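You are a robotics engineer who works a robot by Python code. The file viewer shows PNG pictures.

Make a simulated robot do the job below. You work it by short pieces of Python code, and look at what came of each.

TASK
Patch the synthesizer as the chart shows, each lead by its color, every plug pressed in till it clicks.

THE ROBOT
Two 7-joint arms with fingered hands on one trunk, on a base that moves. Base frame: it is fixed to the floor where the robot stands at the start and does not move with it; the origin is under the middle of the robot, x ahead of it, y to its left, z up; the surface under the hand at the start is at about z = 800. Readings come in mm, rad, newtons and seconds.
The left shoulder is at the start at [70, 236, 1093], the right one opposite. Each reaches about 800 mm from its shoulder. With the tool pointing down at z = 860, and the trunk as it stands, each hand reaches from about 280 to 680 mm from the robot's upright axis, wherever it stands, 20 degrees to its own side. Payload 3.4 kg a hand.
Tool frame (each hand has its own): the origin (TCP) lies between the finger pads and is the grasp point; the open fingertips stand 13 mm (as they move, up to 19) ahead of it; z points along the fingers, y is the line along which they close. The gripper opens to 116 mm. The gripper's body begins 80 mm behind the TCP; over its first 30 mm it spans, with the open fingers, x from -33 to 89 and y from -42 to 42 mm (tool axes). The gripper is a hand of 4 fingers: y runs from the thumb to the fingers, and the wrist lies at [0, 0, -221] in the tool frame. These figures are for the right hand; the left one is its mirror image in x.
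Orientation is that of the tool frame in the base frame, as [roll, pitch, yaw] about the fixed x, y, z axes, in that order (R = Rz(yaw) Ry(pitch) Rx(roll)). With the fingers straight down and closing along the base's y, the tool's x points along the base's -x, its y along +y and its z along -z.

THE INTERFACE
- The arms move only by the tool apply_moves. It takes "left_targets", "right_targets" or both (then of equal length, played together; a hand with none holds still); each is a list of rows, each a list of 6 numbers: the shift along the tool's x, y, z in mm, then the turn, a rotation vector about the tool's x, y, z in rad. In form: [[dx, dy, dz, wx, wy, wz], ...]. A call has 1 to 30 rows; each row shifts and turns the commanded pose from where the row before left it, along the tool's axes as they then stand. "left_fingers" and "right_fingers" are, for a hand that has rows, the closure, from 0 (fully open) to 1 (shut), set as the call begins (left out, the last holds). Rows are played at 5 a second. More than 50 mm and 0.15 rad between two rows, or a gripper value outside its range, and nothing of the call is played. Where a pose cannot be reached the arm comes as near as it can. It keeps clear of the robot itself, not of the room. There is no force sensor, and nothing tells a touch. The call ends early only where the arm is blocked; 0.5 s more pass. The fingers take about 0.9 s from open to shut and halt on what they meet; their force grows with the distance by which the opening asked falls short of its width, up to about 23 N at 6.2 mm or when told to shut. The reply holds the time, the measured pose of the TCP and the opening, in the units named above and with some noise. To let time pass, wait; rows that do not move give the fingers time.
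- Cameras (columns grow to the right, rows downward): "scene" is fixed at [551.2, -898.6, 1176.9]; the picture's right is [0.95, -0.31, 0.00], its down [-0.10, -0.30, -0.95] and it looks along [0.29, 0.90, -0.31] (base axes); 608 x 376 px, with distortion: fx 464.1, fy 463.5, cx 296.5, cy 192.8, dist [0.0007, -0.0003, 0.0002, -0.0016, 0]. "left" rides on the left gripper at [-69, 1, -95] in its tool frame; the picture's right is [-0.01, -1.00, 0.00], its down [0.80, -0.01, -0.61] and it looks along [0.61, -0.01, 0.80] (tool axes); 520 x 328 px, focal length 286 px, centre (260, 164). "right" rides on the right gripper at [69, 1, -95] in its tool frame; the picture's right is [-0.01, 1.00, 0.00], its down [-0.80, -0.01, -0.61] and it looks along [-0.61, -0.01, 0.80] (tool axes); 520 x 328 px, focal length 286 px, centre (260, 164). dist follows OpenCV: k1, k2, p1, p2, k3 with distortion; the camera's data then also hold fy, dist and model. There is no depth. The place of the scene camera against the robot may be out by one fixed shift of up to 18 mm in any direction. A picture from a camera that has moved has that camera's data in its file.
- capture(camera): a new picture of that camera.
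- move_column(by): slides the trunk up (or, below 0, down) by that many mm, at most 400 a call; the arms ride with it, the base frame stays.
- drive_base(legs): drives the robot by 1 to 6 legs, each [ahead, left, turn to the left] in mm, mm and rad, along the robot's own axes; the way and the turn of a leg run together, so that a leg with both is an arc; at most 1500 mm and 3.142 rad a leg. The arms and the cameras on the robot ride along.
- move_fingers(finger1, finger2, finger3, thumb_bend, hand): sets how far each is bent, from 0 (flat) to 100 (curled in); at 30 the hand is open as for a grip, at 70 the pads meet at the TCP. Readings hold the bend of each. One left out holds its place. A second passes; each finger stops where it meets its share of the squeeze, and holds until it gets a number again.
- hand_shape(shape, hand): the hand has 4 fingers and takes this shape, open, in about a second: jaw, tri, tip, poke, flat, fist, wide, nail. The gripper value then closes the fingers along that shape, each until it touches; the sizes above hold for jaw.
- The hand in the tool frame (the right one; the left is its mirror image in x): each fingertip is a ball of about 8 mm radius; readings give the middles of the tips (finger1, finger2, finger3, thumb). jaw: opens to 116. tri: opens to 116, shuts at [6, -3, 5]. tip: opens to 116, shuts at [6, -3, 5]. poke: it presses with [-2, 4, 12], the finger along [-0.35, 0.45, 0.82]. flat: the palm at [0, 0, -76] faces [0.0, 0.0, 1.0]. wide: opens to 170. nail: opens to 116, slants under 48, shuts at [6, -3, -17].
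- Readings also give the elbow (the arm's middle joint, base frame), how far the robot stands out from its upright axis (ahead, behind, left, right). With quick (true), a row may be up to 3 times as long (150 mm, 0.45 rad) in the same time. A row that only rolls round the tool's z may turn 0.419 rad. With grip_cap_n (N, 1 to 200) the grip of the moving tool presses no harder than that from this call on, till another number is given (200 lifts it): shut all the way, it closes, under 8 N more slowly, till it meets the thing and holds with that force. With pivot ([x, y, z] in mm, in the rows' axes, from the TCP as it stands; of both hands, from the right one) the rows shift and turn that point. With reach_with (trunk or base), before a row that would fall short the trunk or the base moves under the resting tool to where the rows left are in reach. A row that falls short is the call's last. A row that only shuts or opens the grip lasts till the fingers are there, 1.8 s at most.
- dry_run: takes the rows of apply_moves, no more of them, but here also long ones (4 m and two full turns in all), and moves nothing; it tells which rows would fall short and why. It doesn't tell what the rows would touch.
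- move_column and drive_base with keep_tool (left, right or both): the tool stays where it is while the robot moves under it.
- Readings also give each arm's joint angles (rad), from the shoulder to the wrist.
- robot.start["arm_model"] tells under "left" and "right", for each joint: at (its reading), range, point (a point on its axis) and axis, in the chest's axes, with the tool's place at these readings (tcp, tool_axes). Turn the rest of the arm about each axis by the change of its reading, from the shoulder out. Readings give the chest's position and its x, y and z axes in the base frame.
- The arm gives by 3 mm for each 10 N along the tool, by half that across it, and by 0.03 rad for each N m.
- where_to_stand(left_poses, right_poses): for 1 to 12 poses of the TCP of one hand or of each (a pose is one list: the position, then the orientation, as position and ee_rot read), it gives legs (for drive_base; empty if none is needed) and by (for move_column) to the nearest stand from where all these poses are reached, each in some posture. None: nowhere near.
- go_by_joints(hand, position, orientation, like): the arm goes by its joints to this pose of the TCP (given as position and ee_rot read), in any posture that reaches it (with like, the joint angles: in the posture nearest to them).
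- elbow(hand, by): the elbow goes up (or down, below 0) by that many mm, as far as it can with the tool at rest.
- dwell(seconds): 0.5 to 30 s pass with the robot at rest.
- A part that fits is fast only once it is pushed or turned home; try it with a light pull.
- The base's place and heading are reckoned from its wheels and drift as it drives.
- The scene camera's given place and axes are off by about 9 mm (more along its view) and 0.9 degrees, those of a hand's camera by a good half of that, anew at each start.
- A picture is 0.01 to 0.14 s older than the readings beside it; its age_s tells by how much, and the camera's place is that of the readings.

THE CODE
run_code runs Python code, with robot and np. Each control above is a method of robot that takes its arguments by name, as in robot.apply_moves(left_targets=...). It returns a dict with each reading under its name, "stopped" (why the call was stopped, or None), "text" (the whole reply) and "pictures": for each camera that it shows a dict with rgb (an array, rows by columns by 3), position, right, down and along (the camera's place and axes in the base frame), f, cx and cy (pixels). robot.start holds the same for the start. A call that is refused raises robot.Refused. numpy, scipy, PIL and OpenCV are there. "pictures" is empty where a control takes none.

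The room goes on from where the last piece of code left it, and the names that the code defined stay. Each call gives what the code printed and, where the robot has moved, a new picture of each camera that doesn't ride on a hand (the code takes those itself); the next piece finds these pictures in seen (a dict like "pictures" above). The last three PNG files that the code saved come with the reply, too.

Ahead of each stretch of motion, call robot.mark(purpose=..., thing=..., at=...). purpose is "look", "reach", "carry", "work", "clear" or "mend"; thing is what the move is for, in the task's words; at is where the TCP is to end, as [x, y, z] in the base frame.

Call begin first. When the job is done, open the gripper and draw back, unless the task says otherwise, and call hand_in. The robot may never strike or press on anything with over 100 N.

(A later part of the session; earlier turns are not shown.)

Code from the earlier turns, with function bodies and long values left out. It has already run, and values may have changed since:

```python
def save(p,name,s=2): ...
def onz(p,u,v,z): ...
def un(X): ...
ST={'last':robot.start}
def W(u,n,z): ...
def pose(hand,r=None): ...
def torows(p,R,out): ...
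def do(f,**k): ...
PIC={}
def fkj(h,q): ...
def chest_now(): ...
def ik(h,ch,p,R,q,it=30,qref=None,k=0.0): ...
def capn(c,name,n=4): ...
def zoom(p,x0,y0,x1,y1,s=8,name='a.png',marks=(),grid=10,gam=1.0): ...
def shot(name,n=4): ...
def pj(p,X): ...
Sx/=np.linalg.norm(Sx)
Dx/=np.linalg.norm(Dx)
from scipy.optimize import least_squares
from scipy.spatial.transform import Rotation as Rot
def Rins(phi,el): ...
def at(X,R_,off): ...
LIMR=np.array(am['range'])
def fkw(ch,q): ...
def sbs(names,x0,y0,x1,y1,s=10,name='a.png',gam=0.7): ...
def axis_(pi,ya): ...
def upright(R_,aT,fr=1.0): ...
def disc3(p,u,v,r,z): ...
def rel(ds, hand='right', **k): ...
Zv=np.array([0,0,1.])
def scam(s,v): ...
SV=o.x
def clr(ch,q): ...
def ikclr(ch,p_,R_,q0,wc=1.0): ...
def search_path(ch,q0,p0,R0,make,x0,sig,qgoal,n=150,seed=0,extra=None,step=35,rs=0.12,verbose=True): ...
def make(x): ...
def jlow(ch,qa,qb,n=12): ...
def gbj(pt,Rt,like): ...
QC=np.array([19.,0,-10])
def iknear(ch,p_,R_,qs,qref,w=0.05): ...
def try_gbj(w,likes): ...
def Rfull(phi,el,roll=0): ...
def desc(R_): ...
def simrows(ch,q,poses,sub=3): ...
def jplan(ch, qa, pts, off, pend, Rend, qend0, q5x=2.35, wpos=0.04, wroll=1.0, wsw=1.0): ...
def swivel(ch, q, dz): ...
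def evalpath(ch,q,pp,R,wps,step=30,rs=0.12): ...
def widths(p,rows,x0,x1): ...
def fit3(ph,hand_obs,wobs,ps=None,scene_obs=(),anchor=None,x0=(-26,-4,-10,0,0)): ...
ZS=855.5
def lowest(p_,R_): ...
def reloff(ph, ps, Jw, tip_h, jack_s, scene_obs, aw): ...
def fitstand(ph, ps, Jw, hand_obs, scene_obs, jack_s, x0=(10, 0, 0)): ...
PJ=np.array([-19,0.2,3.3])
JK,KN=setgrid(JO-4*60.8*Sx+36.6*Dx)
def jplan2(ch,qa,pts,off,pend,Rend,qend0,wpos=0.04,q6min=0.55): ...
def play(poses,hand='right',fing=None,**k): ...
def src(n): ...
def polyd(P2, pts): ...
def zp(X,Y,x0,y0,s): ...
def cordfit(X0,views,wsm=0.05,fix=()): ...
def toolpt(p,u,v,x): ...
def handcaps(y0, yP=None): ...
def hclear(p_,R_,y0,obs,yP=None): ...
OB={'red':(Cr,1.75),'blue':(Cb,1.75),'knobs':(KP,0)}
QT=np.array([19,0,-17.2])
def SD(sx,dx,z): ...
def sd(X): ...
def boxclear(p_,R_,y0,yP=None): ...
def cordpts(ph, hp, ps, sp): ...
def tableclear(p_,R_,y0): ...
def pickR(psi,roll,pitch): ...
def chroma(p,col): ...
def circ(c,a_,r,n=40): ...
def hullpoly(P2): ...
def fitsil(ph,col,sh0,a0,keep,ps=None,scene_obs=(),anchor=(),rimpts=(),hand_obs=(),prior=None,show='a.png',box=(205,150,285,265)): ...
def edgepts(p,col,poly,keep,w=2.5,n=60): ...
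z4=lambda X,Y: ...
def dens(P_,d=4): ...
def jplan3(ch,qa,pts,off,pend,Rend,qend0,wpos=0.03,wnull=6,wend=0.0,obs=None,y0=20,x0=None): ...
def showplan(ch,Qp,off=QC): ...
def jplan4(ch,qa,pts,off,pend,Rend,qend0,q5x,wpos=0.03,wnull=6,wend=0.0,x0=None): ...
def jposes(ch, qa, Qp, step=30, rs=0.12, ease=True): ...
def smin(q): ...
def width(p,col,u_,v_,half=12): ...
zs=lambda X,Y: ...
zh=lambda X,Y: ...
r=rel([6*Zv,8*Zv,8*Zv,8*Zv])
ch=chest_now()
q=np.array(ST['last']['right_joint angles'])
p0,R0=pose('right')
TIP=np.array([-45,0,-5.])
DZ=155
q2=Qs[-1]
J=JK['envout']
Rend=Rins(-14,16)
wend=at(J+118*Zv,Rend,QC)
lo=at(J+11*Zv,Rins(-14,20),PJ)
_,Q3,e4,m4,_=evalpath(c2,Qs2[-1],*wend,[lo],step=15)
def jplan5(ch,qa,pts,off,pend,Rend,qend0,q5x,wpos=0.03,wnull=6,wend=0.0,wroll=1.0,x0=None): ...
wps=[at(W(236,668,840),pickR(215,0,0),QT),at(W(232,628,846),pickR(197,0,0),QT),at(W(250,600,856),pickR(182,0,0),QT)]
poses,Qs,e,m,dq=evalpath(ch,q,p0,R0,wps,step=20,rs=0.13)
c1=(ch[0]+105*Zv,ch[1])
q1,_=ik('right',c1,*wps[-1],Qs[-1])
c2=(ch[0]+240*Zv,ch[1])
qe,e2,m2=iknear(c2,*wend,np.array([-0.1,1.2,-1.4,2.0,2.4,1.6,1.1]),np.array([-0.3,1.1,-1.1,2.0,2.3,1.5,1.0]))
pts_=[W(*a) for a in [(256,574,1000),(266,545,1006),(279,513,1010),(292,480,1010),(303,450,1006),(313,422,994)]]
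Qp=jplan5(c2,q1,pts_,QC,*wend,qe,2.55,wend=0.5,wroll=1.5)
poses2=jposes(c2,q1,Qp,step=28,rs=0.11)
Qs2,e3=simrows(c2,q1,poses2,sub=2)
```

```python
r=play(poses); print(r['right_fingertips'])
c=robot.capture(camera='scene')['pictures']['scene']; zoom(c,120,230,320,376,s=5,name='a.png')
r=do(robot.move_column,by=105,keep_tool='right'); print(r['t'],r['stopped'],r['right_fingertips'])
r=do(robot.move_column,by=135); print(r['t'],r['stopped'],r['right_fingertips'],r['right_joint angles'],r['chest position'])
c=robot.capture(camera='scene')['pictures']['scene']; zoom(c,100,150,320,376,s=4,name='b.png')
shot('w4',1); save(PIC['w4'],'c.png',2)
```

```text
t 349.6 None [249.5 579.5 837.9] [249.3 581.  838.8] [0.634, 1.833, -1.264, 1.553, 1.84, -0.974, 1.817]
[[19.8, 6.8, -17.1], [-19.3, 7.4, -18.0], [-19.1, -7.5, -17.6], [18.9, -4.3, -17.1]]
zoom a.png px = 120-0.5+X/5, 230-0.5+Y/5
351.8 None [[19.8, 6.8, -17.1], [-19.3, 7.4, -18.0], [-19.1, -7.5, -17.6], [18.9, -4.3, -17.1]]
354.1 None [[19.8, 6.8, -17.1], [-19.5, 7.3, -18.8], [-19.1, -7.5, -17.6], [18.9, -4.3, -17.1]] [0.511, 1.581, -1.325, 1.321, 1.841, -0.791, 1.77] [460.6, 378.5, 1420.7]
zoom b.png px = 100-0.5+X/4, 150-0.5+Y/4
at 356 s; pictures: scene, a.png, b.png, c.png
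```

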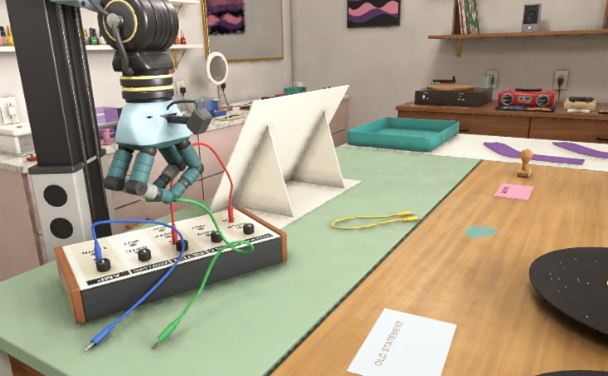

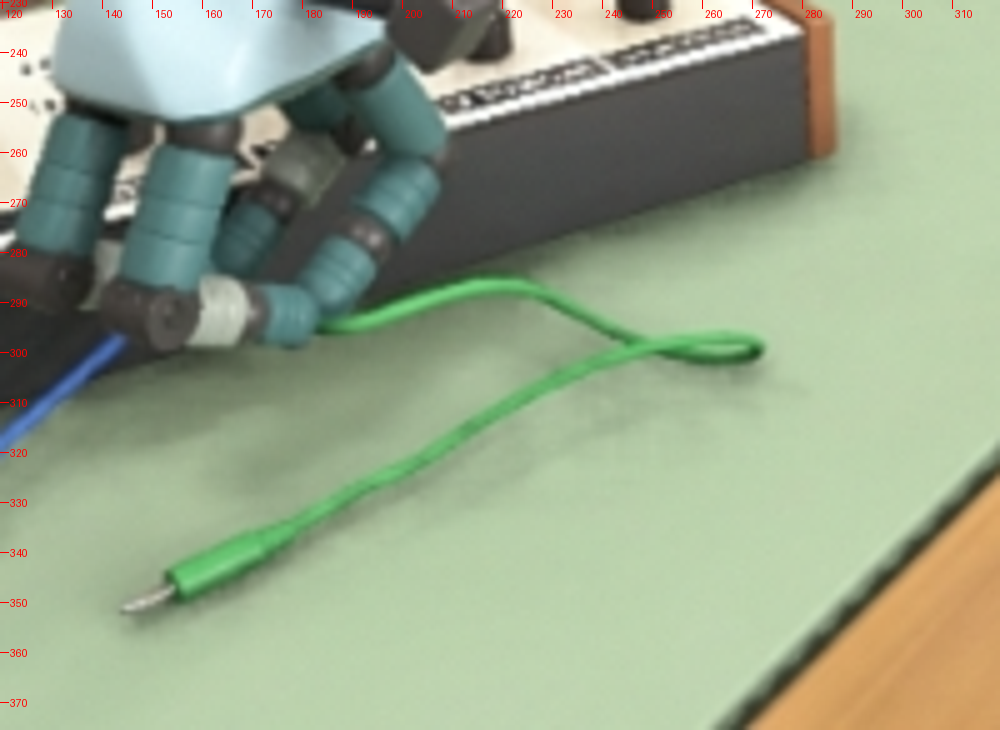

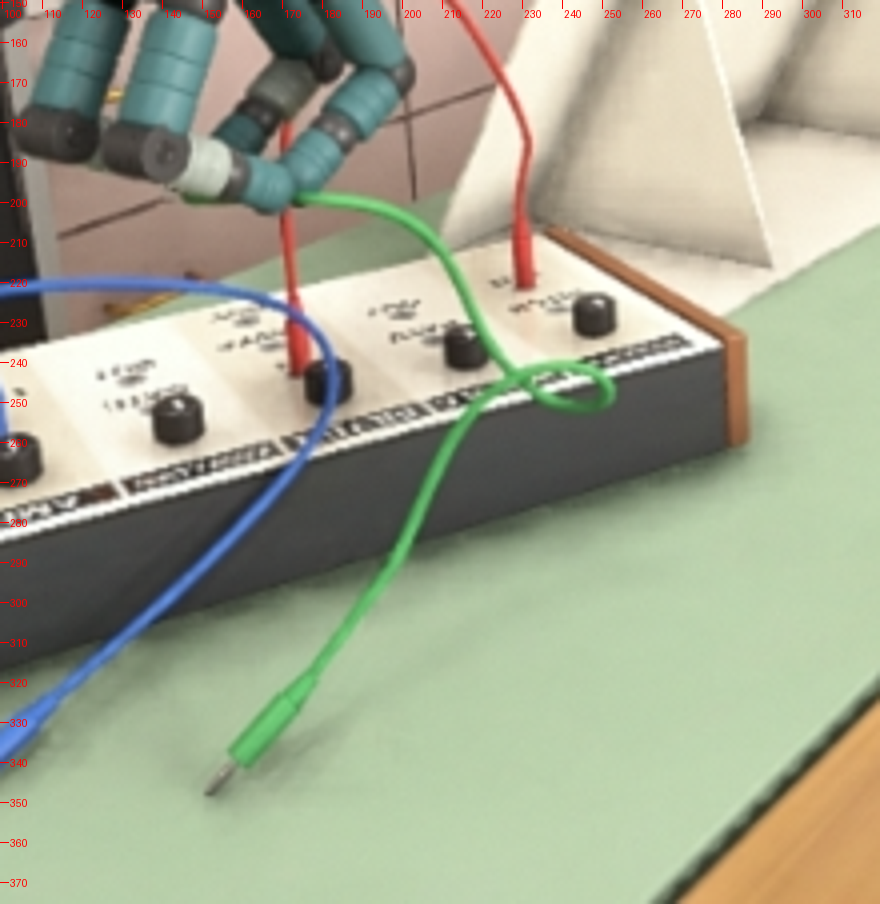

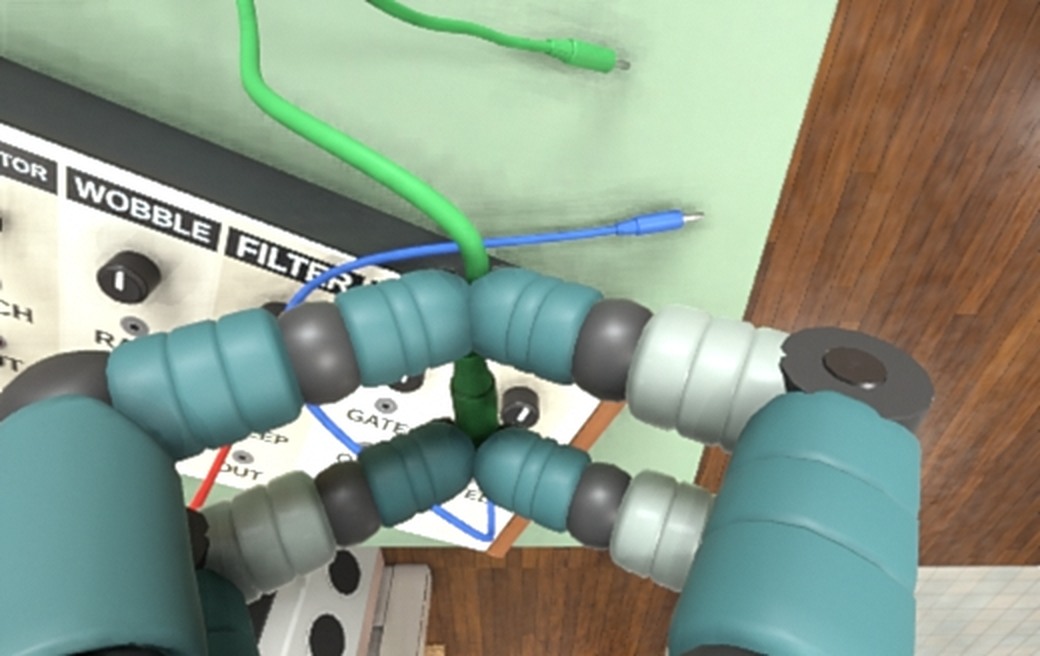

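```python
ch=chest_now(); q=np.array(ST['last']['right_joint angles']); p0,R0=pose('right')
Rend=Rins(-14,18); wend=at(J+112*Zv,Rend,QC)
Qp=jplan5(ch,q,pts_,QC,*wend,qe,2.55,wend=0.5,wroll=1.5,x0=Qp)
poses=jposes(ch,q,Qp,step=22,rs=0.085); Qs,e=simrows(ch,q,poses,sub=2)
tb=min(np.linalg.norm(OB['blue'][0]-(a+b@TIP),axis=1).min() for a,b in poses)
print(len(poses),e,np.abs(np.diff(Qs,axis=0)).max(),Qs[-1].round(2),tb)
txt=robot.dry_run(right_targets=torows(p0,R0,poses)[:30])['text']; print(txt[:60])
if 'every row is in reach' in txt and e<0.01 and tb>15 and np.abs(np.diff(Qs,axis=0)).max()<0.4:
    r=play(poses); print(r['right_fingertips'])
    capn('scene','s_w5',2); shot('w5',2); zoom(PIC['s_w5'],60,110,300,360,s=4,name='b.png'); save(PIC['w5'],'a.png',2)
```

```text
19 1.4409496997368126e-05 0.1823678696964996 [ 0.1   1.1  -1.77  1.76  2.49  1.84  1.24] 47.500044603294285
every row is in reach
right fingertips at the last pose, as 
t 360.2 None [316.9 406.7 947.6] [318.1 407.7 946.3] [0.066, 1.103, -1.733, 1.772, 2.473, 1.838, 1.229]
[[18.4, 6.4, -17.1], [-18.7, 4.5, -20.4], [-19.6, -5.3, -18.2], [18.9, -4.3, -17.1]]
zoom b.png px = 60-0.5+X/4, 110-0.5+Y/4
at 362 s; pictures: scene, b.png, a.png
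```

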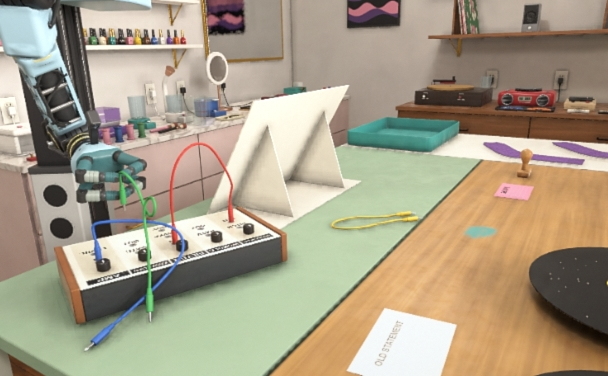

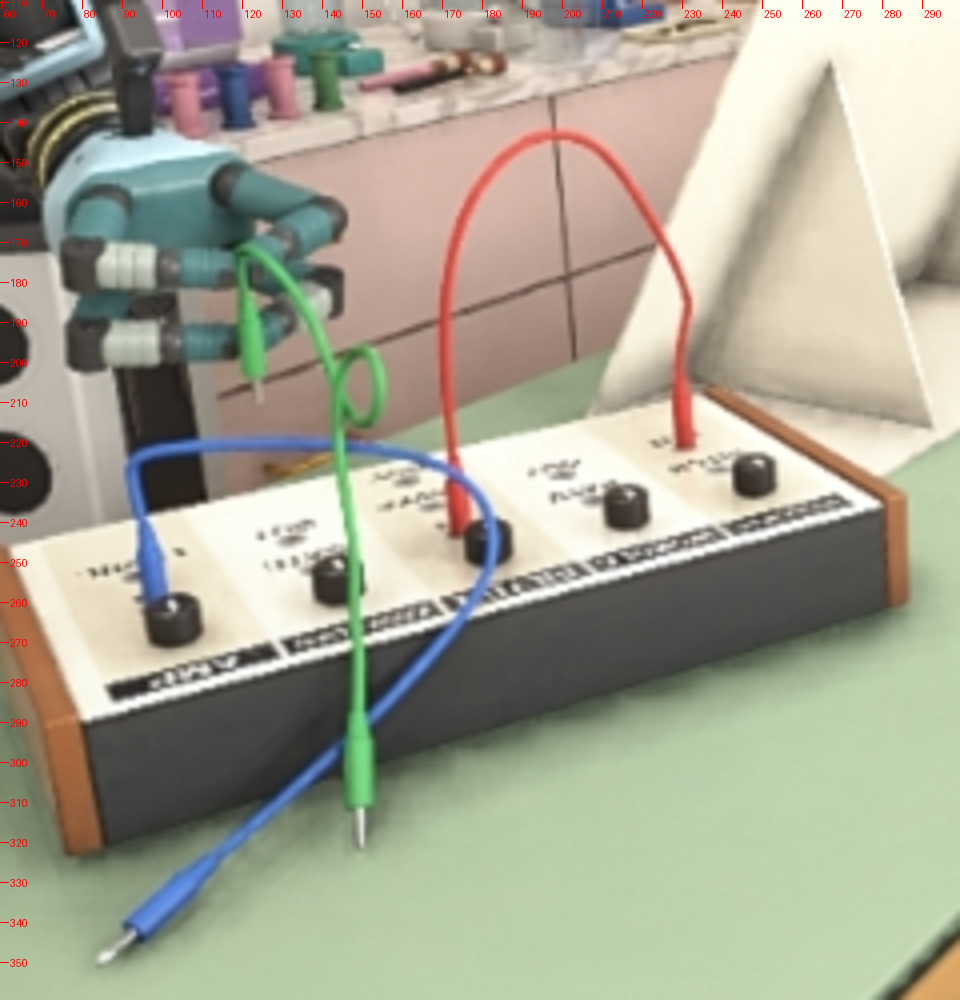

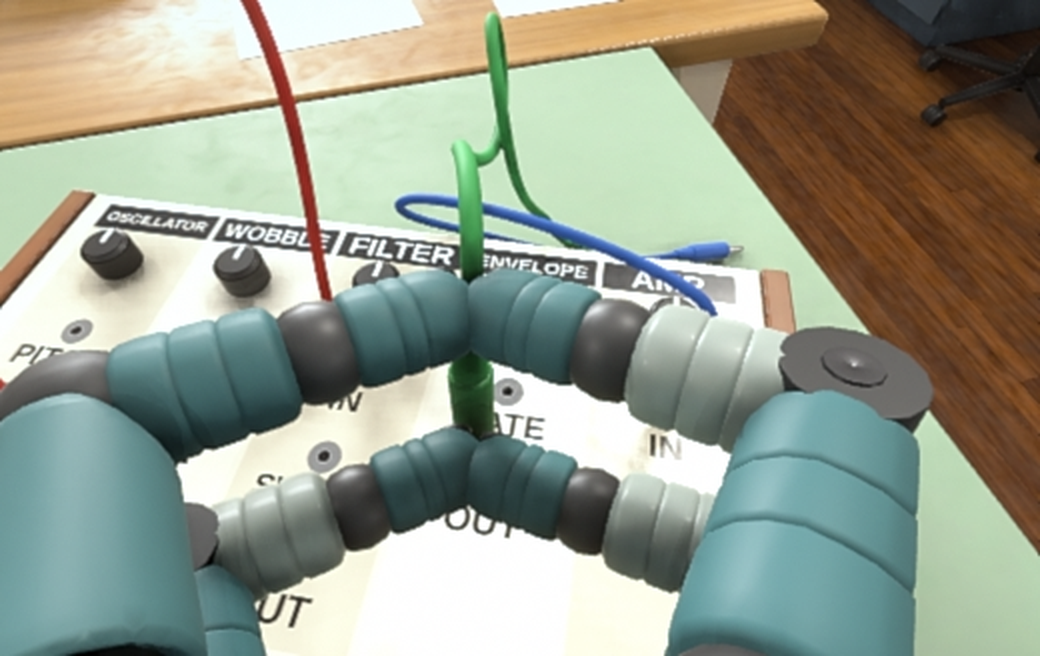

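```python
capn('scene','s_w5',5); shot('w5',5); zoom(PIC['s_w5'],100,160,160,260,s=10,name='b.png',grid=5); zoom(PIC['w5'],205,160,285,270,s=9,name='a.png',grid=5)
h=PIC['w5']
Jg,d1,n1,_=disc3(h,253.8,195.3,8,ZS); Js,d2,n2,_=disc3(h,162,228,8.5,ZS); Jp,d3,n3,_=disc3(h,38,165,7.5,ZS)
print(un(Jg).round(1),d1,n1,un(JK['gate']).round(1)); print(un(Js).round(1),d2,n2,un(JK['sweep']).round(1)); print(un(Jg-36.6*Dx).round(1),un(Js-60.8*Sx).round(1))
```

```text
zoom b.png px = 100-0.5+X/10, 160-0.5+Y/10
zoom a.png px = 205-0.5+X/9, 160-0.5+Y/9
[304.2 440.4 855.5] 11.806146065686544 36 [303.6 437.4 855.5]
[373.5 431.7 855.5] 11.831530606947162 37 [374.2 429.7 855.5]
[319.6 407.1 855.5] [318.3 406.3 855.5]
at 370 s; pictures: b.png, a.png
```

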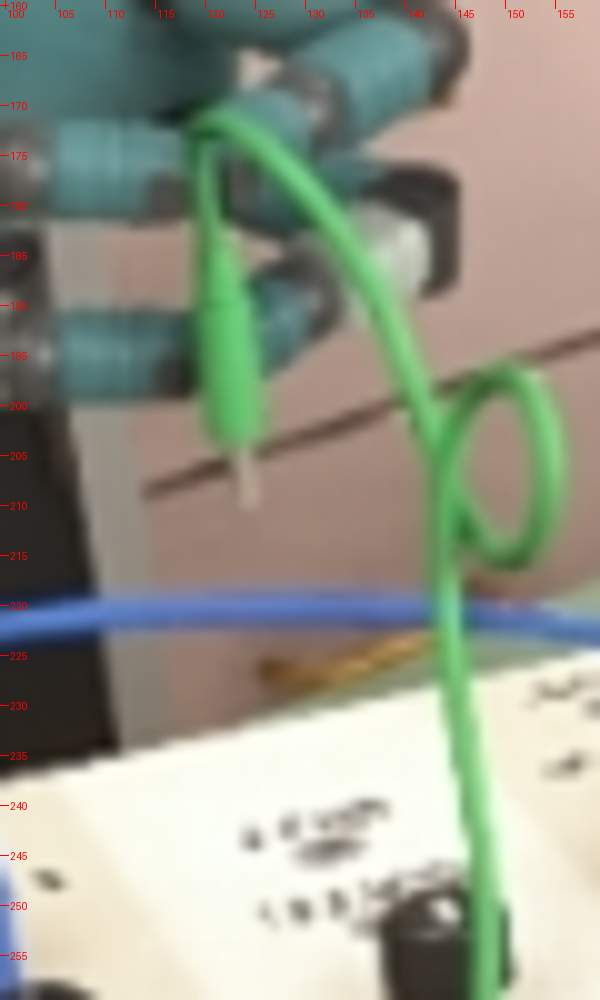

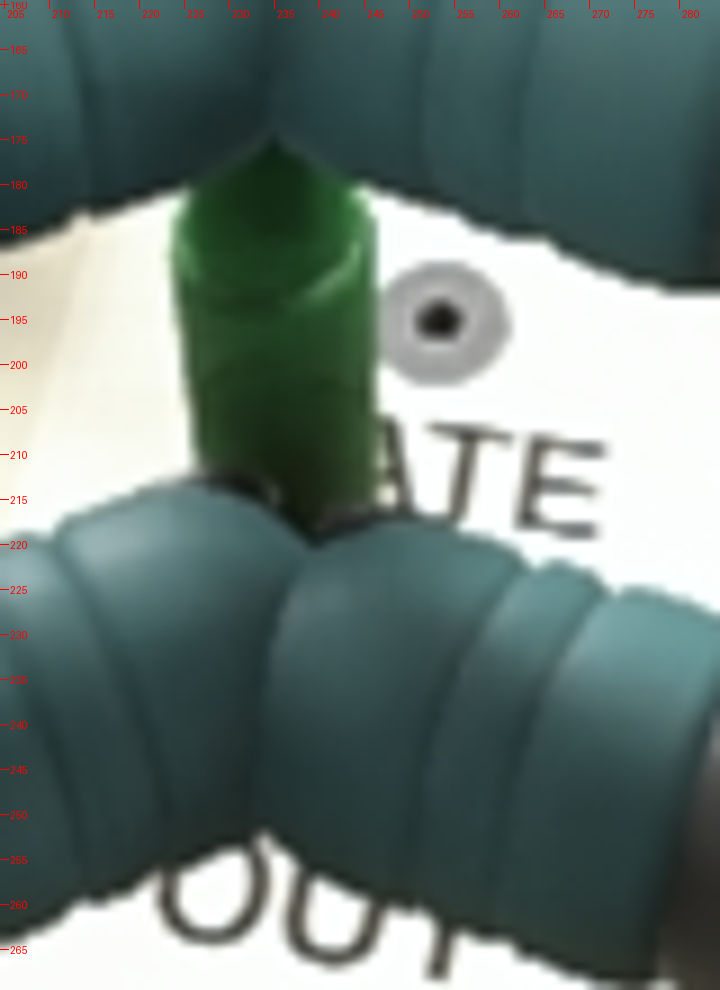

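```python
s=scam(PIC['s_w5'],SV); zh=lambda X,Y:np.array(zp(X,Y,205,160,9)); zs=lambda X,Y:np.array(zp(X,Y,100,160,10))
Je=(Jg-36.6*Dx+Js-60.8*Sx)/2
def fitman(ph,sh0,a0,edges,rimpts=(),ps=None,scene_obs=(),anchor=(),hand_obs=(),pri=(),box=(205,160,285,270),sde=0.35):
    t_,R_=ph['t'],ph['R']; B_=lambda x:t_+np.asarray(x,float)@R_.T
    v=np.r_[sh0,np.arctan2(a0[2],-a0[0]),np.arcsin(a0[1]),0,0]
    def hull(v):
        a_=axis_(v[3],v[4]); return hullpoly(pj(ph,B_(np.vstack([circ(v[:3],a_,4.75),circ(v[:3]+24*a_,a_,4.75)]))))
    def f(v):
        a_=axis_(v[3],v[4]); e=list(polyd(hull(v),np.array(edges))/sde)
        if len(rimpts):
            c=pj(ph,B_(circ(v[:3],a_,4.75))); e+=list(polyd(np.vstack([c,c[:1]]),np.array(rimpts))/0.6)
        for L_,uv,sd_ in hand_obs: e+=list((pj(ph,B_(v[:3]+L_*a_))-uv)/sd_)
        if ps is not None:
            for L_,uv,sd_ in scene_obs: e+=list((pj(ps,B_(v[:3]+L_*a_))+v[5:7]-uv)/sd_)
            for X_,uv,sd_ in anchor: e+=list((pj(ps,X_)+v[5:7]-uv)/sd_)
        else: e+=list(v[5:7])
        for x_,z_,sd_ in pri: e.append((v[2]+a_[2]*(x_-v[0])/a_[0]-z_)/sd_)
        return np.array(e)
    o=least_squares(f,v); v=o.x; a_=axis_(v[3],v[4]); C_=np.linalg.inv(o.jac.T@o.jac)
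    print('res',o.fun.round(1)); print('sh',v[:3].round(1),'pitch %.1f+-%.1f yaw %.1f'%(np.degrees(v[3]),np.degrees(np.sqrt(C_[3,3])),np.degrees(v[4])),'off',v[5:].round(1),'tip',(v[:3]+38*a_).round(1),'z at P %.1f at Q %.1f'%(v[2]+a_[2]*(-19-v[0])/a_[0],v[2]+a_[2]*(19-v[0])/a_[0]),'world axis (Sx,Dx)',np.degrees([R_@a_@Sx,R_@a_@Dx]).round(1))
    return v[:3],a_
sh,aT=fitman(h,np.array([-6,0,-6.]),axis_(0.17,0),[zh(*a) for a in [(172,250),(178,320),(186,390),(194,450),(377,240),(377,330),(376,420),(374,490)]],rimpts=[zh(*a) for a in [(200,290),(235,308),(270,313),(310,306),(350,280)]],ps=s,scene_obs=[(0,zs(225,298),0.5),(24,zs(238,440),0.4),(38,zs(249,510),0.5)],anchor=[(Je,zs(330,850),0.4)])
tipw=h['t']+h['R']@(sh+38*aT); print('tip - jack',np.array([(tipw-Je)@Sx,(tipw-Je)@Dx,(tipw-Je)[2]]).round(1))
for k in ('u6',):
    hh=PIC[k]; print(un(disc3(hh,246.3,223.3,8,ZS)[0]).round(1))
```

```text
res [ 0.9  0.5  0.8  1.3  0.8  0.6  0.8  1.3 -0.2 -0.3 -0.3 -0.2  0.4 -0.7  0.9  1.  -0.7  1.   0.9 -1.3 -0.8]
sh [-1.2 -1.1 -7.8] pitch 12.3+-2.3 yaw -2.4 off [1.2 0.8] tip [-38.3  -2.6   0.3] z at P -3.9 at Q -12.2 world axis (Sx,Dx) [ 1.4 -6.1]
tip - jack [ -1.4 -11.7  55.6]
[319.3 407.4 855.5]
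at 370 s; pictures: none, as the robot has not moved
```

```python
p0,R0=pose('right')
r=rel([-8*Zv+1*Dx,-12*Zv+2*Dx,-10*Zv+1*Dx])
shot('w6',1)
r=do(robot.move_fingers,hand='right',finger2=58,finger3=58); print(r['t'],r['right_fingertips'])
sbs(['w5','w6'],190,100,300,280,s=5,name='c.png',gam=0.8)
```

```text
t 375.4 None un [316.8 410.  918.3] tips [[18.4, 6.4, -17.1], [-18.7, 4.5, -20.4], [-19.6, -5.3, -18.2], [18.9, -4.3, -17.1]]
377.5 [[18.4, 6.4, -17.1], [-18.9, 10.1, -8.6], [-18.3, -13.0, -6.0], [18.9, -4.3, -17.1]]
at 378 s; pictures: scene, c.png
```

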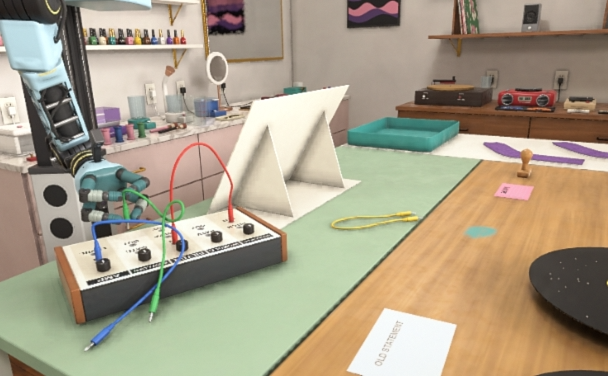

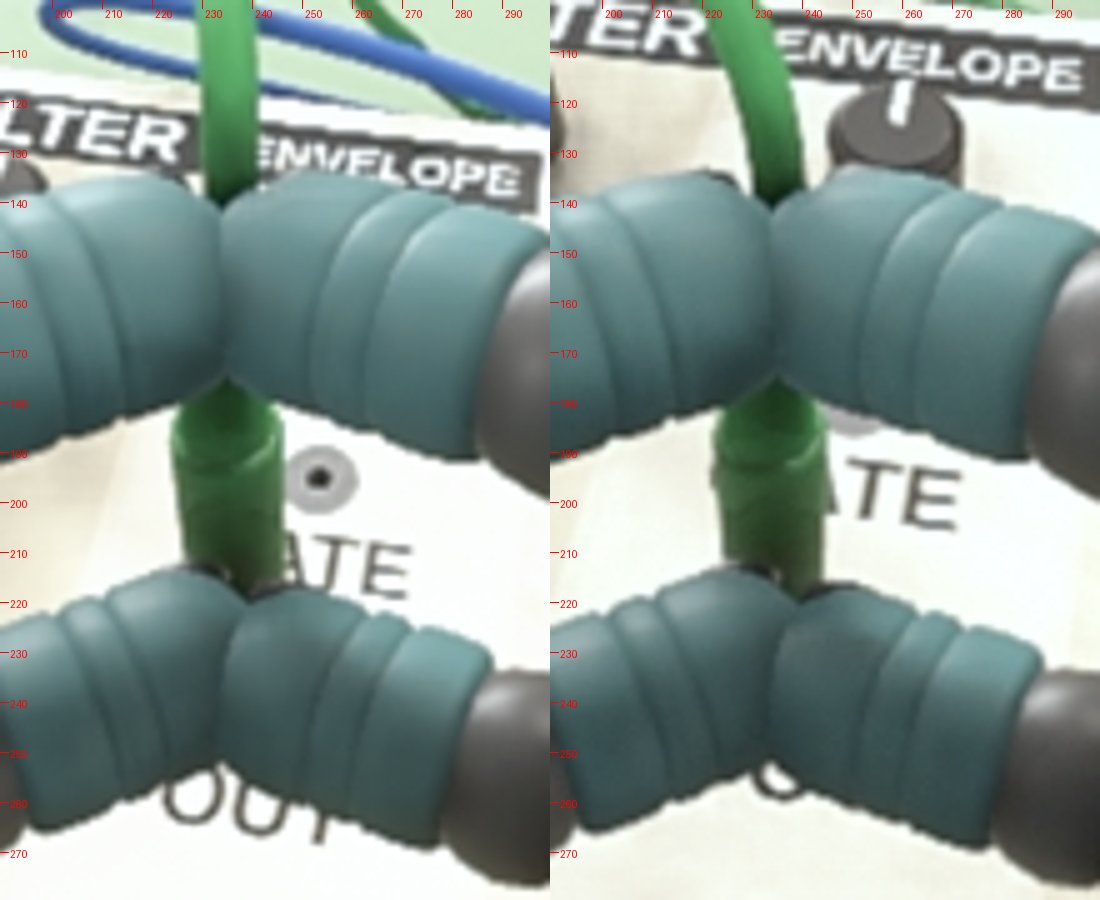

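```python
capn('scene','s_w7',2); shot('w7',2); zoom(PIC['s_w7'],100,160,180,260,s=10,name='b.png',grid=5); zoom(PIC['w7'],195,150,295,290,s=7,name='a.png',grid=10); print(ST['last']['right_fingertips'])
```

```text
zoom b.png px = 100-0.5+X/10, 160-0.5+Y/10
zoom a.png px = 195-0.5+X/7, 150-0.5+Y/7
[[18.4, 6.4, -17.1], [-18.9, 10.1, -8.6], [-18.3, -13.0, -6.0], [18.9, -4.3, -17.1]]
at 378 s; pictures: b.png, a.png
```

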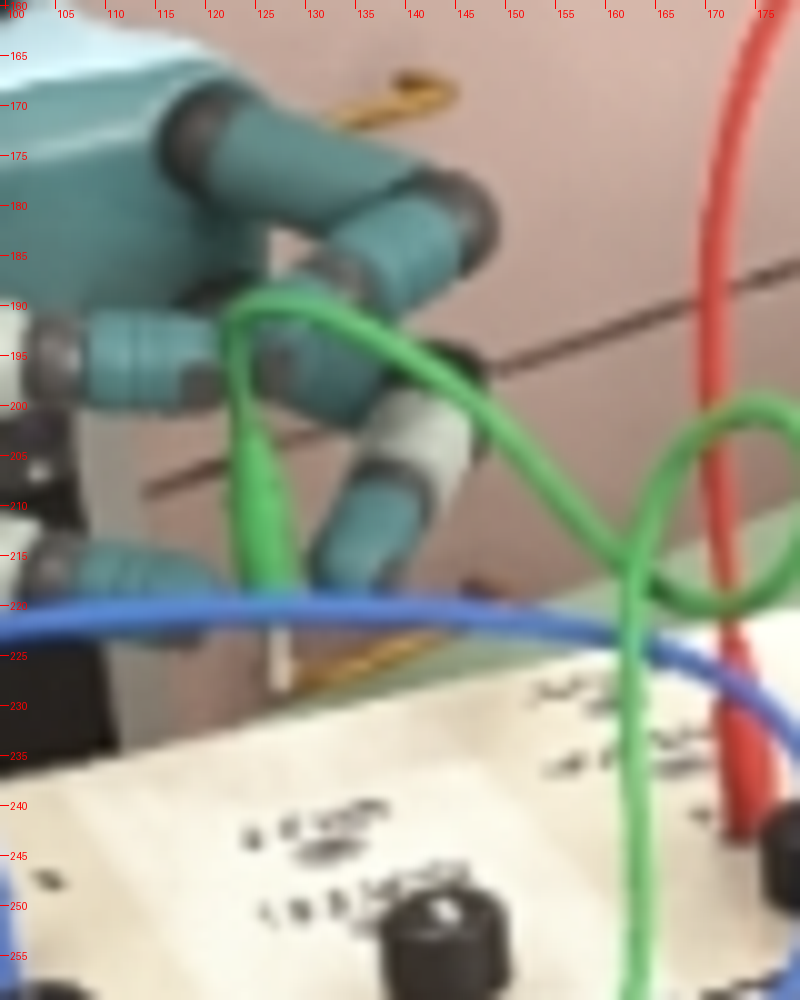

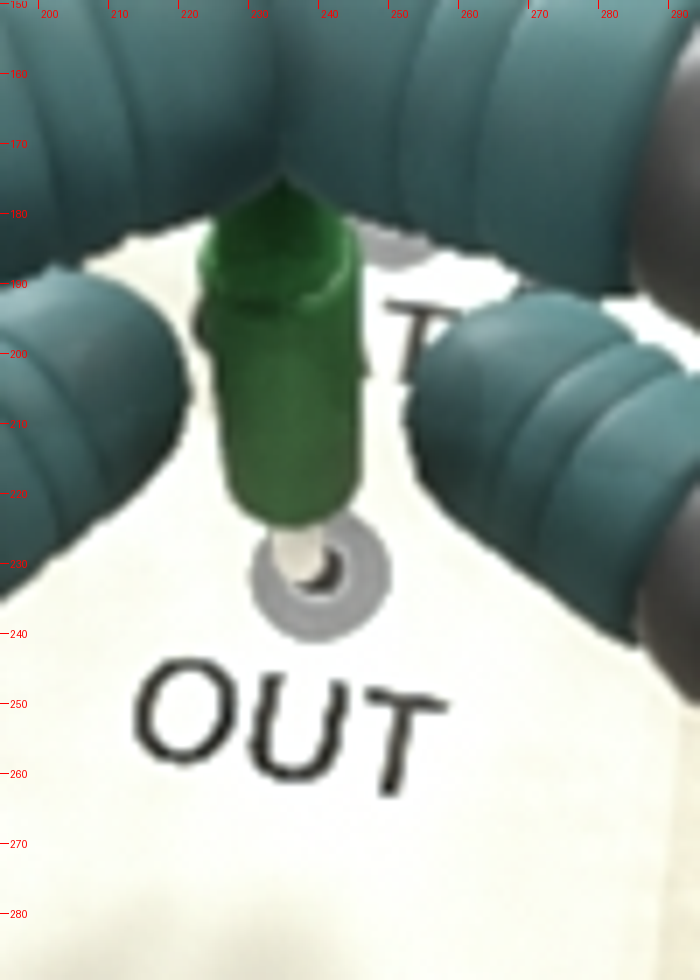

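```python
h=PIC['w7']; s=scam(PIC['s_w7'],SV); zh=lambda X,Y:np.array(zp(X,Y,195,150,7)); zs=lambda X,Y:np.array(zp(X,Y,100,160,10))
Je=onz(h,*zh(320,573),ZS); print(un(Je).round(1))
sh,aT=fitman(h,sh,aT,[zh(*a) for a in [(198,255),(213,350),(220,420),(228,480),(245,512),(290,528),(335,518),(360,480),(362,420),(361,300),(360,250)]],rimpts=[zh(*a) for a in [(225,296),(255,310),(285,312),(320,303),(345,280)]],hand_obs=[(36.3,zh(297,566),0.6)],ps=s,scene_obs=[(0,zs(255,480),0.7),(38,zs(282,690),0.5)],anchor=[(Je,zs(330,850),0.4)])
tipw=h['t']+h['R']@(sh+38*aT); print('tip - jack',np.array([(tipw-Je)@Sx,(tipw-Je)@Dx,(tipw-Je)[2]]).round(1))
p0,R0=h['t'],h['R']; R1=upright(R0,aT,0.5); w=at(Je+7*Zv,R1,sh+38*aT); print(desc(R1),boxclear(*w,7,27),boxclear(w[0]-11*Zv,R1,7,27),hclear(*w,7,OB,27))
ch=chest_now(); q=np.array(ST['last']['right_joint angles']); poses,Qs,e,m,dq=evalpath(ch,q,p0,R0,[w],step=7); print(e,m.min(),Qs[-1].round(2))
```

```text
[319.9 408.4 855.5]
res [ 0.   1.6  1.1  1.4  0.4  0.5 -0.3  1.4  1.2  0.7  0.7 -0.  -0.4 -0.4 -0.5  0.4  1.  -1.7  0.5  1.3  0.   0.6 -0.3 -1.3]
sh [-1.8 -1.3 -7.2] pitch 9.9+-0.4 yaw -1.5 off [0.4 0.6] tip [-39.2  -2.3  -0.7] z at P -4.2 at Q -10.8 world axis (Sx,Dx) [ 0.1 -8.3]
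tip - jack [-2.1 -9.  24.7]
[-14.21  13.97  -0.73] (np.float64(19.2), 'P-d') (np.float64(8.2), 'P-d') {'red': (np.float64(50.0), 'P-d'), 'blue': (np.float64(36.4), 'P+d'), 'knobs': (np.float64(64.7), 'P+n'), 'green': (np.float64(81.4), 'P-n')}
8.919283969813615e-05 0.22909117548637647 [ 0.04  0.9  -1.7   1.43  2.49  1.78  1.29]
at 378 s; pictures: none, as the robot has not moved
```

```python
r=play(poses); print(r['right_fingertips'])
capn('scene','s_w8',2); shot('w8',2); zoom(PIC['s_w8'],100,180,180,260,s=11,name='b.png',grid=5); zoom(PIC['w8'],205,160,285,270,s=9,name='a.png',grid=5)
```

```text
t 379.3 None [316.6 416.9 900.1] [315.6 417.8 900.4] [-0.063, 0.908, -1.545, 1.428, 2.409, 1.744, 1.241]
[[18.4, 6.4, -17.1], [-19.6, 26.4, 3.9], [-19.7, -26.6, 4.5], [18.9, -4.3, -17.1]]
zoom b.png px = 100-0.5+X/11, 180-0.5+Y/11
zoom a.png px = 205-0.5+X/9, 160-0.5+Y/9
at 379 s; pictures: scene, b.png, a.png
```

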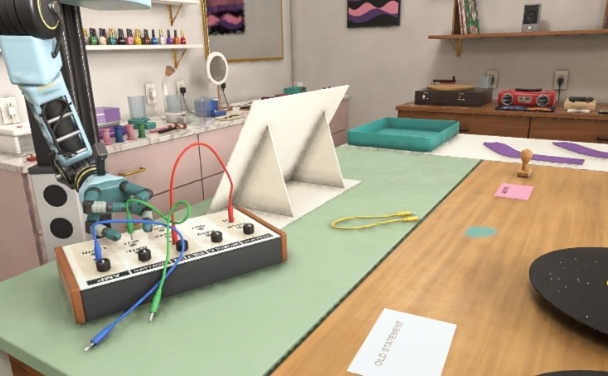

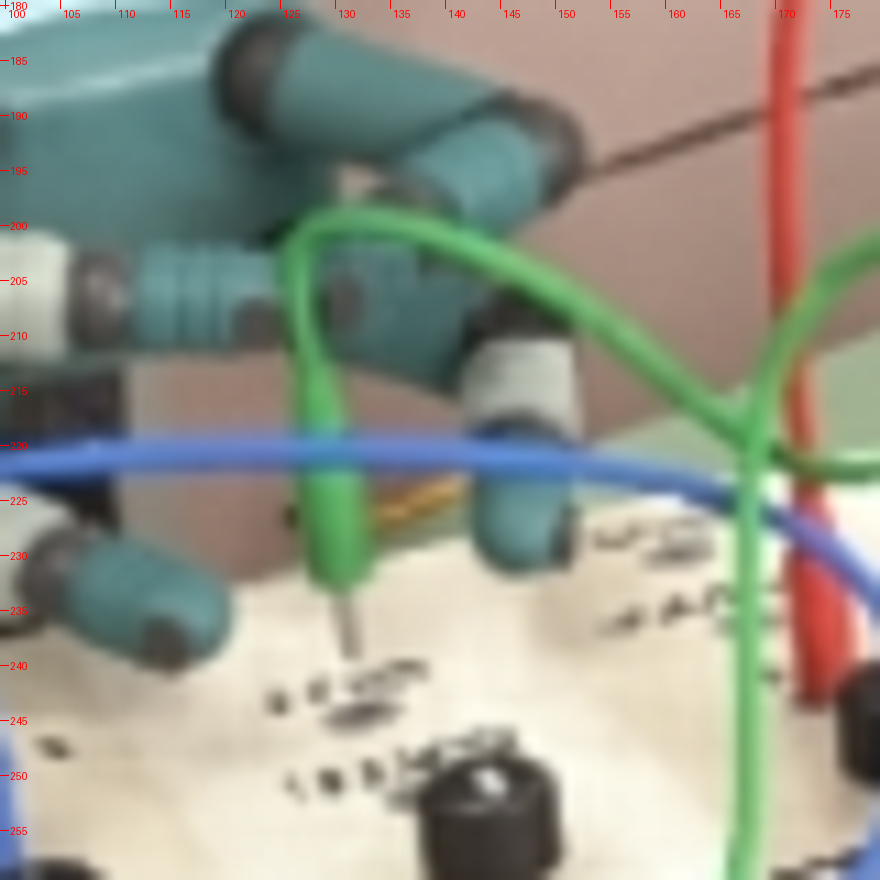

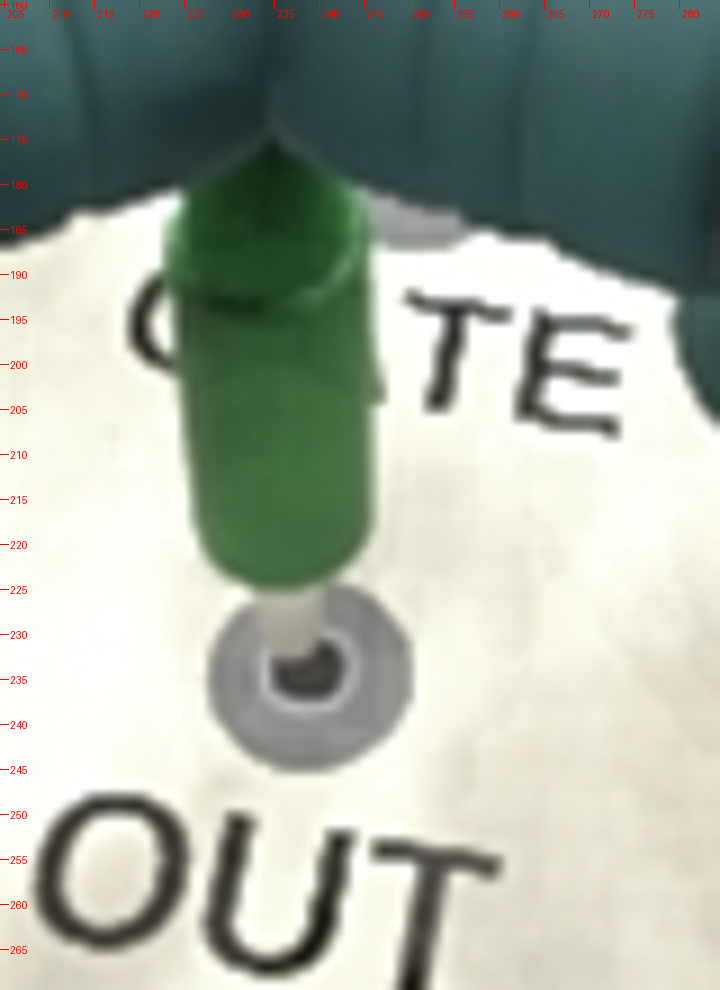

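```python
h=PIC['w8']; s=scam(PIC['s_w8'],SV); zh=lambda X,Y:np.array(zp(X,Y,205,160,9)); zs=lambda X,Y:np.array(zp(X,Y,100,180,11))
Je=onz(h,*zh(310,675),ZS); print(un(Je).round(1),un(disc3(h,*zh(310,675),11,ZS)[0]).round(1))
sh,aT=fitman(h,sh,aT,[zh(*a) for a in [(165,255),(180,380),(187,450),(196,535),(220,572),(280,592),(340,573),(372,525),(374,450),(372,320),(370,250)]],rimpts=[zh(*a) for a in [(200,300),(235,315),(270,319),(315,308),(350,278)]],hand_obs=[(36.3,zh(292,630),0.5)],ps=s,scene_obs=[(24,zs(340,583),0.5),(38,zs(352,658),0.4)],anchor=[(Je,zs(362,715),0.4)])
tipw=h['t']+h['R']@(sh+38*aT); dd=tipw-Je; print('tip - jack',np.array([dd@Sx,dd@Dx,dd[2]]).round(1))
```

```text
[320.2 408.3 855.5] [320.2 408.4 855.5]
res [ 0.8  1.   0.7  0.2 -0.1  0.2  0.3  0.7  0.4  0.5  0.9 -0.  -0.3 -0.5 -0.4  0.5 -0.1 -0.5  0.3 -0.6  0.3  1.3 -0.5 -0.8]
sh [-1.6 -1.4 -7.8] pitch 10.6+-0.4 yaw -1.9 off [0.1 0.9] tip [-39.   -2.6  -0.8] z at P -4.5 at Q -11.6 world axis (Sx,Dx) [ 0.4 -3.6]
tip - jack [ 0.3 -1.4  7.2]
at 379 s; pictures: none, as the robot has not moved
```

```python
robot.mark(purpose='work',thing='green plug into ENVELOPE OUT',at=[float(x) for x in pose('right')[0]-20*Zv])
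r=rel([-3*Zv+1.3*Dx-0.3*Sx,-3.5*Zv,-3*Zv,-2.5*Zv])
capn('scene','s_w9',2); shot('w9',2); zoom(PIC['s_w9'],100,180,180,260,s=11,name='b.png',grid=5); zoom(PIC['w9'],205,160,285,270,s=9,name='a.png',grid=5)
```

```text
t 380.5 None un [315.9 416.6 889. ] tips [[18.4, 6.4, -17.1], [-19.7, 27.0, 5.0], [-19.7, -26.6, 4.5], [18.9, -4.3, -17.1]]
zoom b.png px = 100-0.5+X/11, 180-0.5+Y/11
zoom a.png px = 205-0.5+X/9, 160-0.5+Y/9
at 380 s; pictures: scene, b.png, a.png
```

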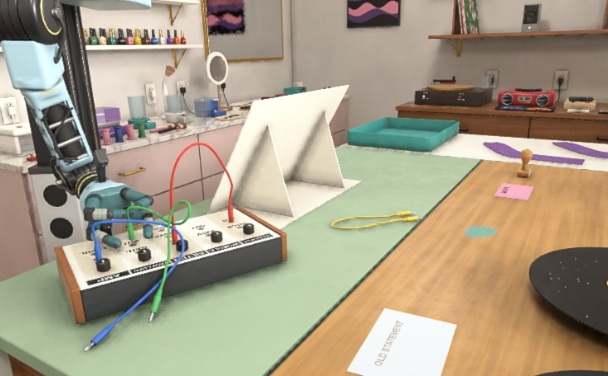

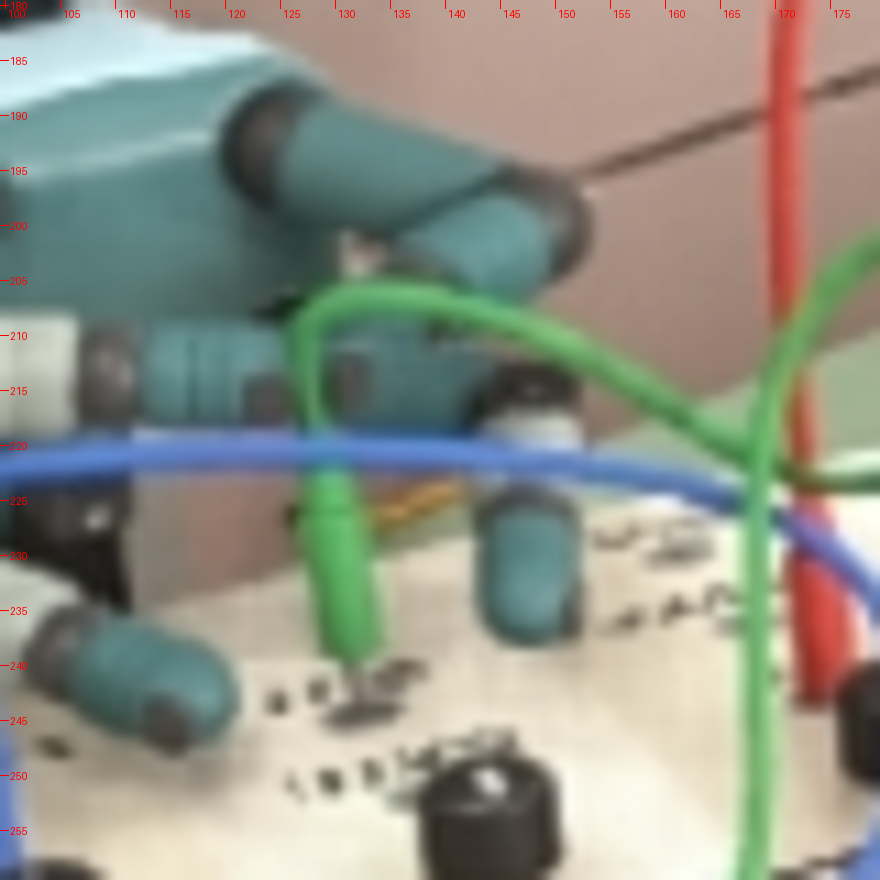

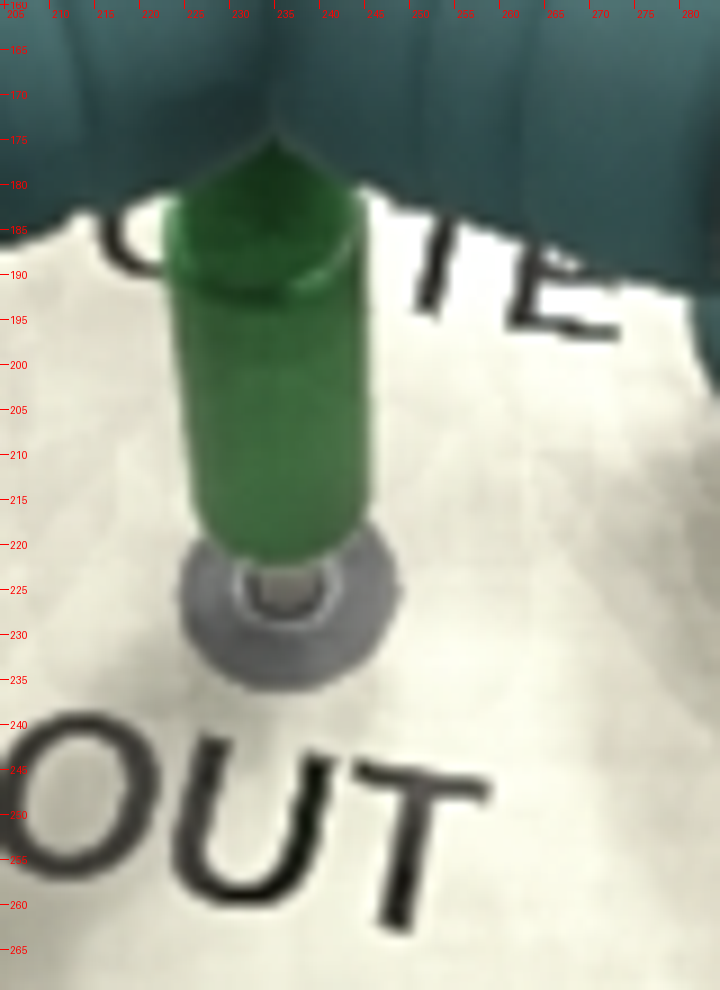

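```python
h=PIC['w9']; s=scam(PIC['s_w9'],SV); Je=onz(h,*zh(290,594),ZS)
sh,aT=fitman(h,sh,aT,[zh(*a) for a in [(165,240),(178,370),(186,440),(196,510),(220,548),(280,568),(338,550),(369,500),(371,430),(370,310),(368,240)]],rimpts=[zh(*a) for a in [(200,288),(235,304),(270,308),(315,297),(350,266)]],ps=s,scene_obs=[(24,zs(352,655),0.5)],anchor=[(Je,zs(362,715),0.4)],hand_obs=[(33.5,pj(h,Je),1.0)])
t_,R_=h['t'],h['R']; aw=R_@aT; shw=t_+R_@sh; gap=(shw+24*aw)[2]-ZS; print('gap',gap)
Qt=sh+aT*(19-sh[0])/aT[0]; Qw=t_+R_@Qt; print(Qt)
best=None
for dg in np.arange(4,16,0.5):
    rv=-R_[:,1]*np.radians(dg); R1=Rot.from_rotvec(rv).as_matrix()@R_; p1=Qw-R1@Qt; X=p1+R1@PJ; L_=(X-shw)@aw; d=X-shw-L_*aw
    if best is None or np.linalg.norm(d)<best[0]: best=(np.linalg.norm(d),dg,rv,R1,p1,L_,R1.T@d,X[2]-ZS)
print(best[:2],best[5:],desc(best[3]))
_,dg,rv,R1,p1,L_,d,hP=best; p1=p1-R1[:,1]*d[1]*0.7
r=rel([((p1-t_)/2,rv/2),((p1-t_)/2,rv/2)])
shot('w10',2); zoom(PIC['w10'],205,160,285,270,s=9,name='a.png',grid=5)
```

```text
res [ 1.   0.4  0.3  0.6  0.3  0.3  0.1  0.8  0.5  0.5  0.9  0.2 -0.2 -0.5 -0.5  0.3 -0.3 -2.1  0.8  0.9 -0.6 -0.7]
sh [-1.8 -1.5 -6.8] pitch 12.2+-0.5 yaw -2.0 off [0.2 1. ] tip [-38.9  -2.9   1.2] z at P -3.1 at Q -11.3 world axis (Sx,Dx) [ 0.9 -2.1]
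gap 8.984898554438587
[ 19.    -0.75 -11.32]
(np.float64(2.398433943354076), np.float64(9.0)) (np.float64(19.385024711313594), array([-0.13,  2.39, -0.1 ]), np.float64(13.546315696926172)) [-14.3   23.09  -0.8 ]
t 381.4 None un [318.5 414.  885.8] tips [[18.4, 6.4, -17.1], [-19.7, 27.0, 5.0], [-19.7, -26.6, 4.5], [18.9, -4.3, -17.1]]
zoom a.png px = 205-0.5+X/9, 160-0.5+Y/9
at 382 s; pictures: scene, a.png
```

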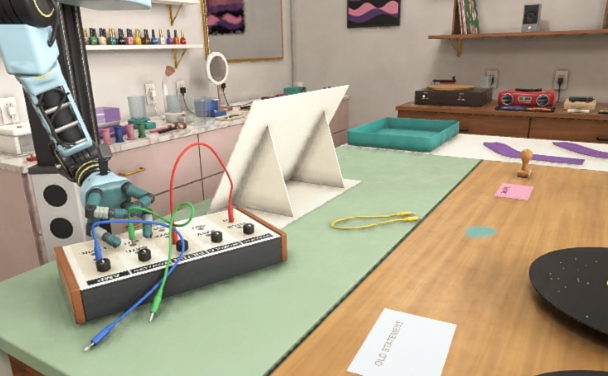

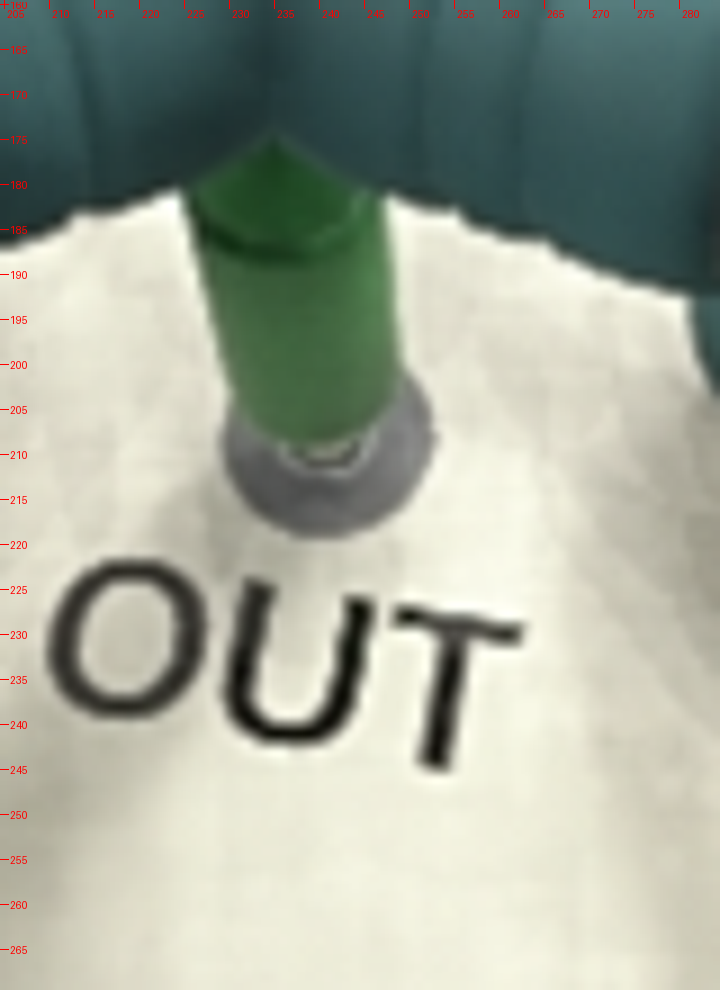

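```python
r=do(robot.move_fingers,hand='right',finger2=76,finger3=76); print(r['t'],r['right_fingertips'],r['right_bend'])
r=rel([-2.5*Zv,-2.5*Zv])
capn('scene','s_w11',3); shot('w11',2); zoom(PIC['s_w11'],100,180,180,260,s=11,name='b.png',grid=5); zoom(PIC['w11'],205,160,285,270,s=9,name='a.png',grid=5,gam=0.7)
```

```text
382.8 [[18.4, 6.4, -17.1], [-18.2, 9.8, 2.1], [-19.1, -11.4, 1.9], [18.9, -4.3, -17.1]] [76.0, 70.0, 69.0, 56.0]
t 383.7 None un [318.5 413.9 882.9] tips [[18.4, 6.4, -17.1], [-18.2, 9.8, 2.1], [-19.1, -11.4, 1.9], [18.9, -4.3, -17.1]]
zoom b.png px = 100-0.5+X/11, 180-0.5+Y/11
zoom a.png px = 205-0.5+X/9, 160-0.5+Y/9
at 384 s; pictures: scene, b.png, a.png
```

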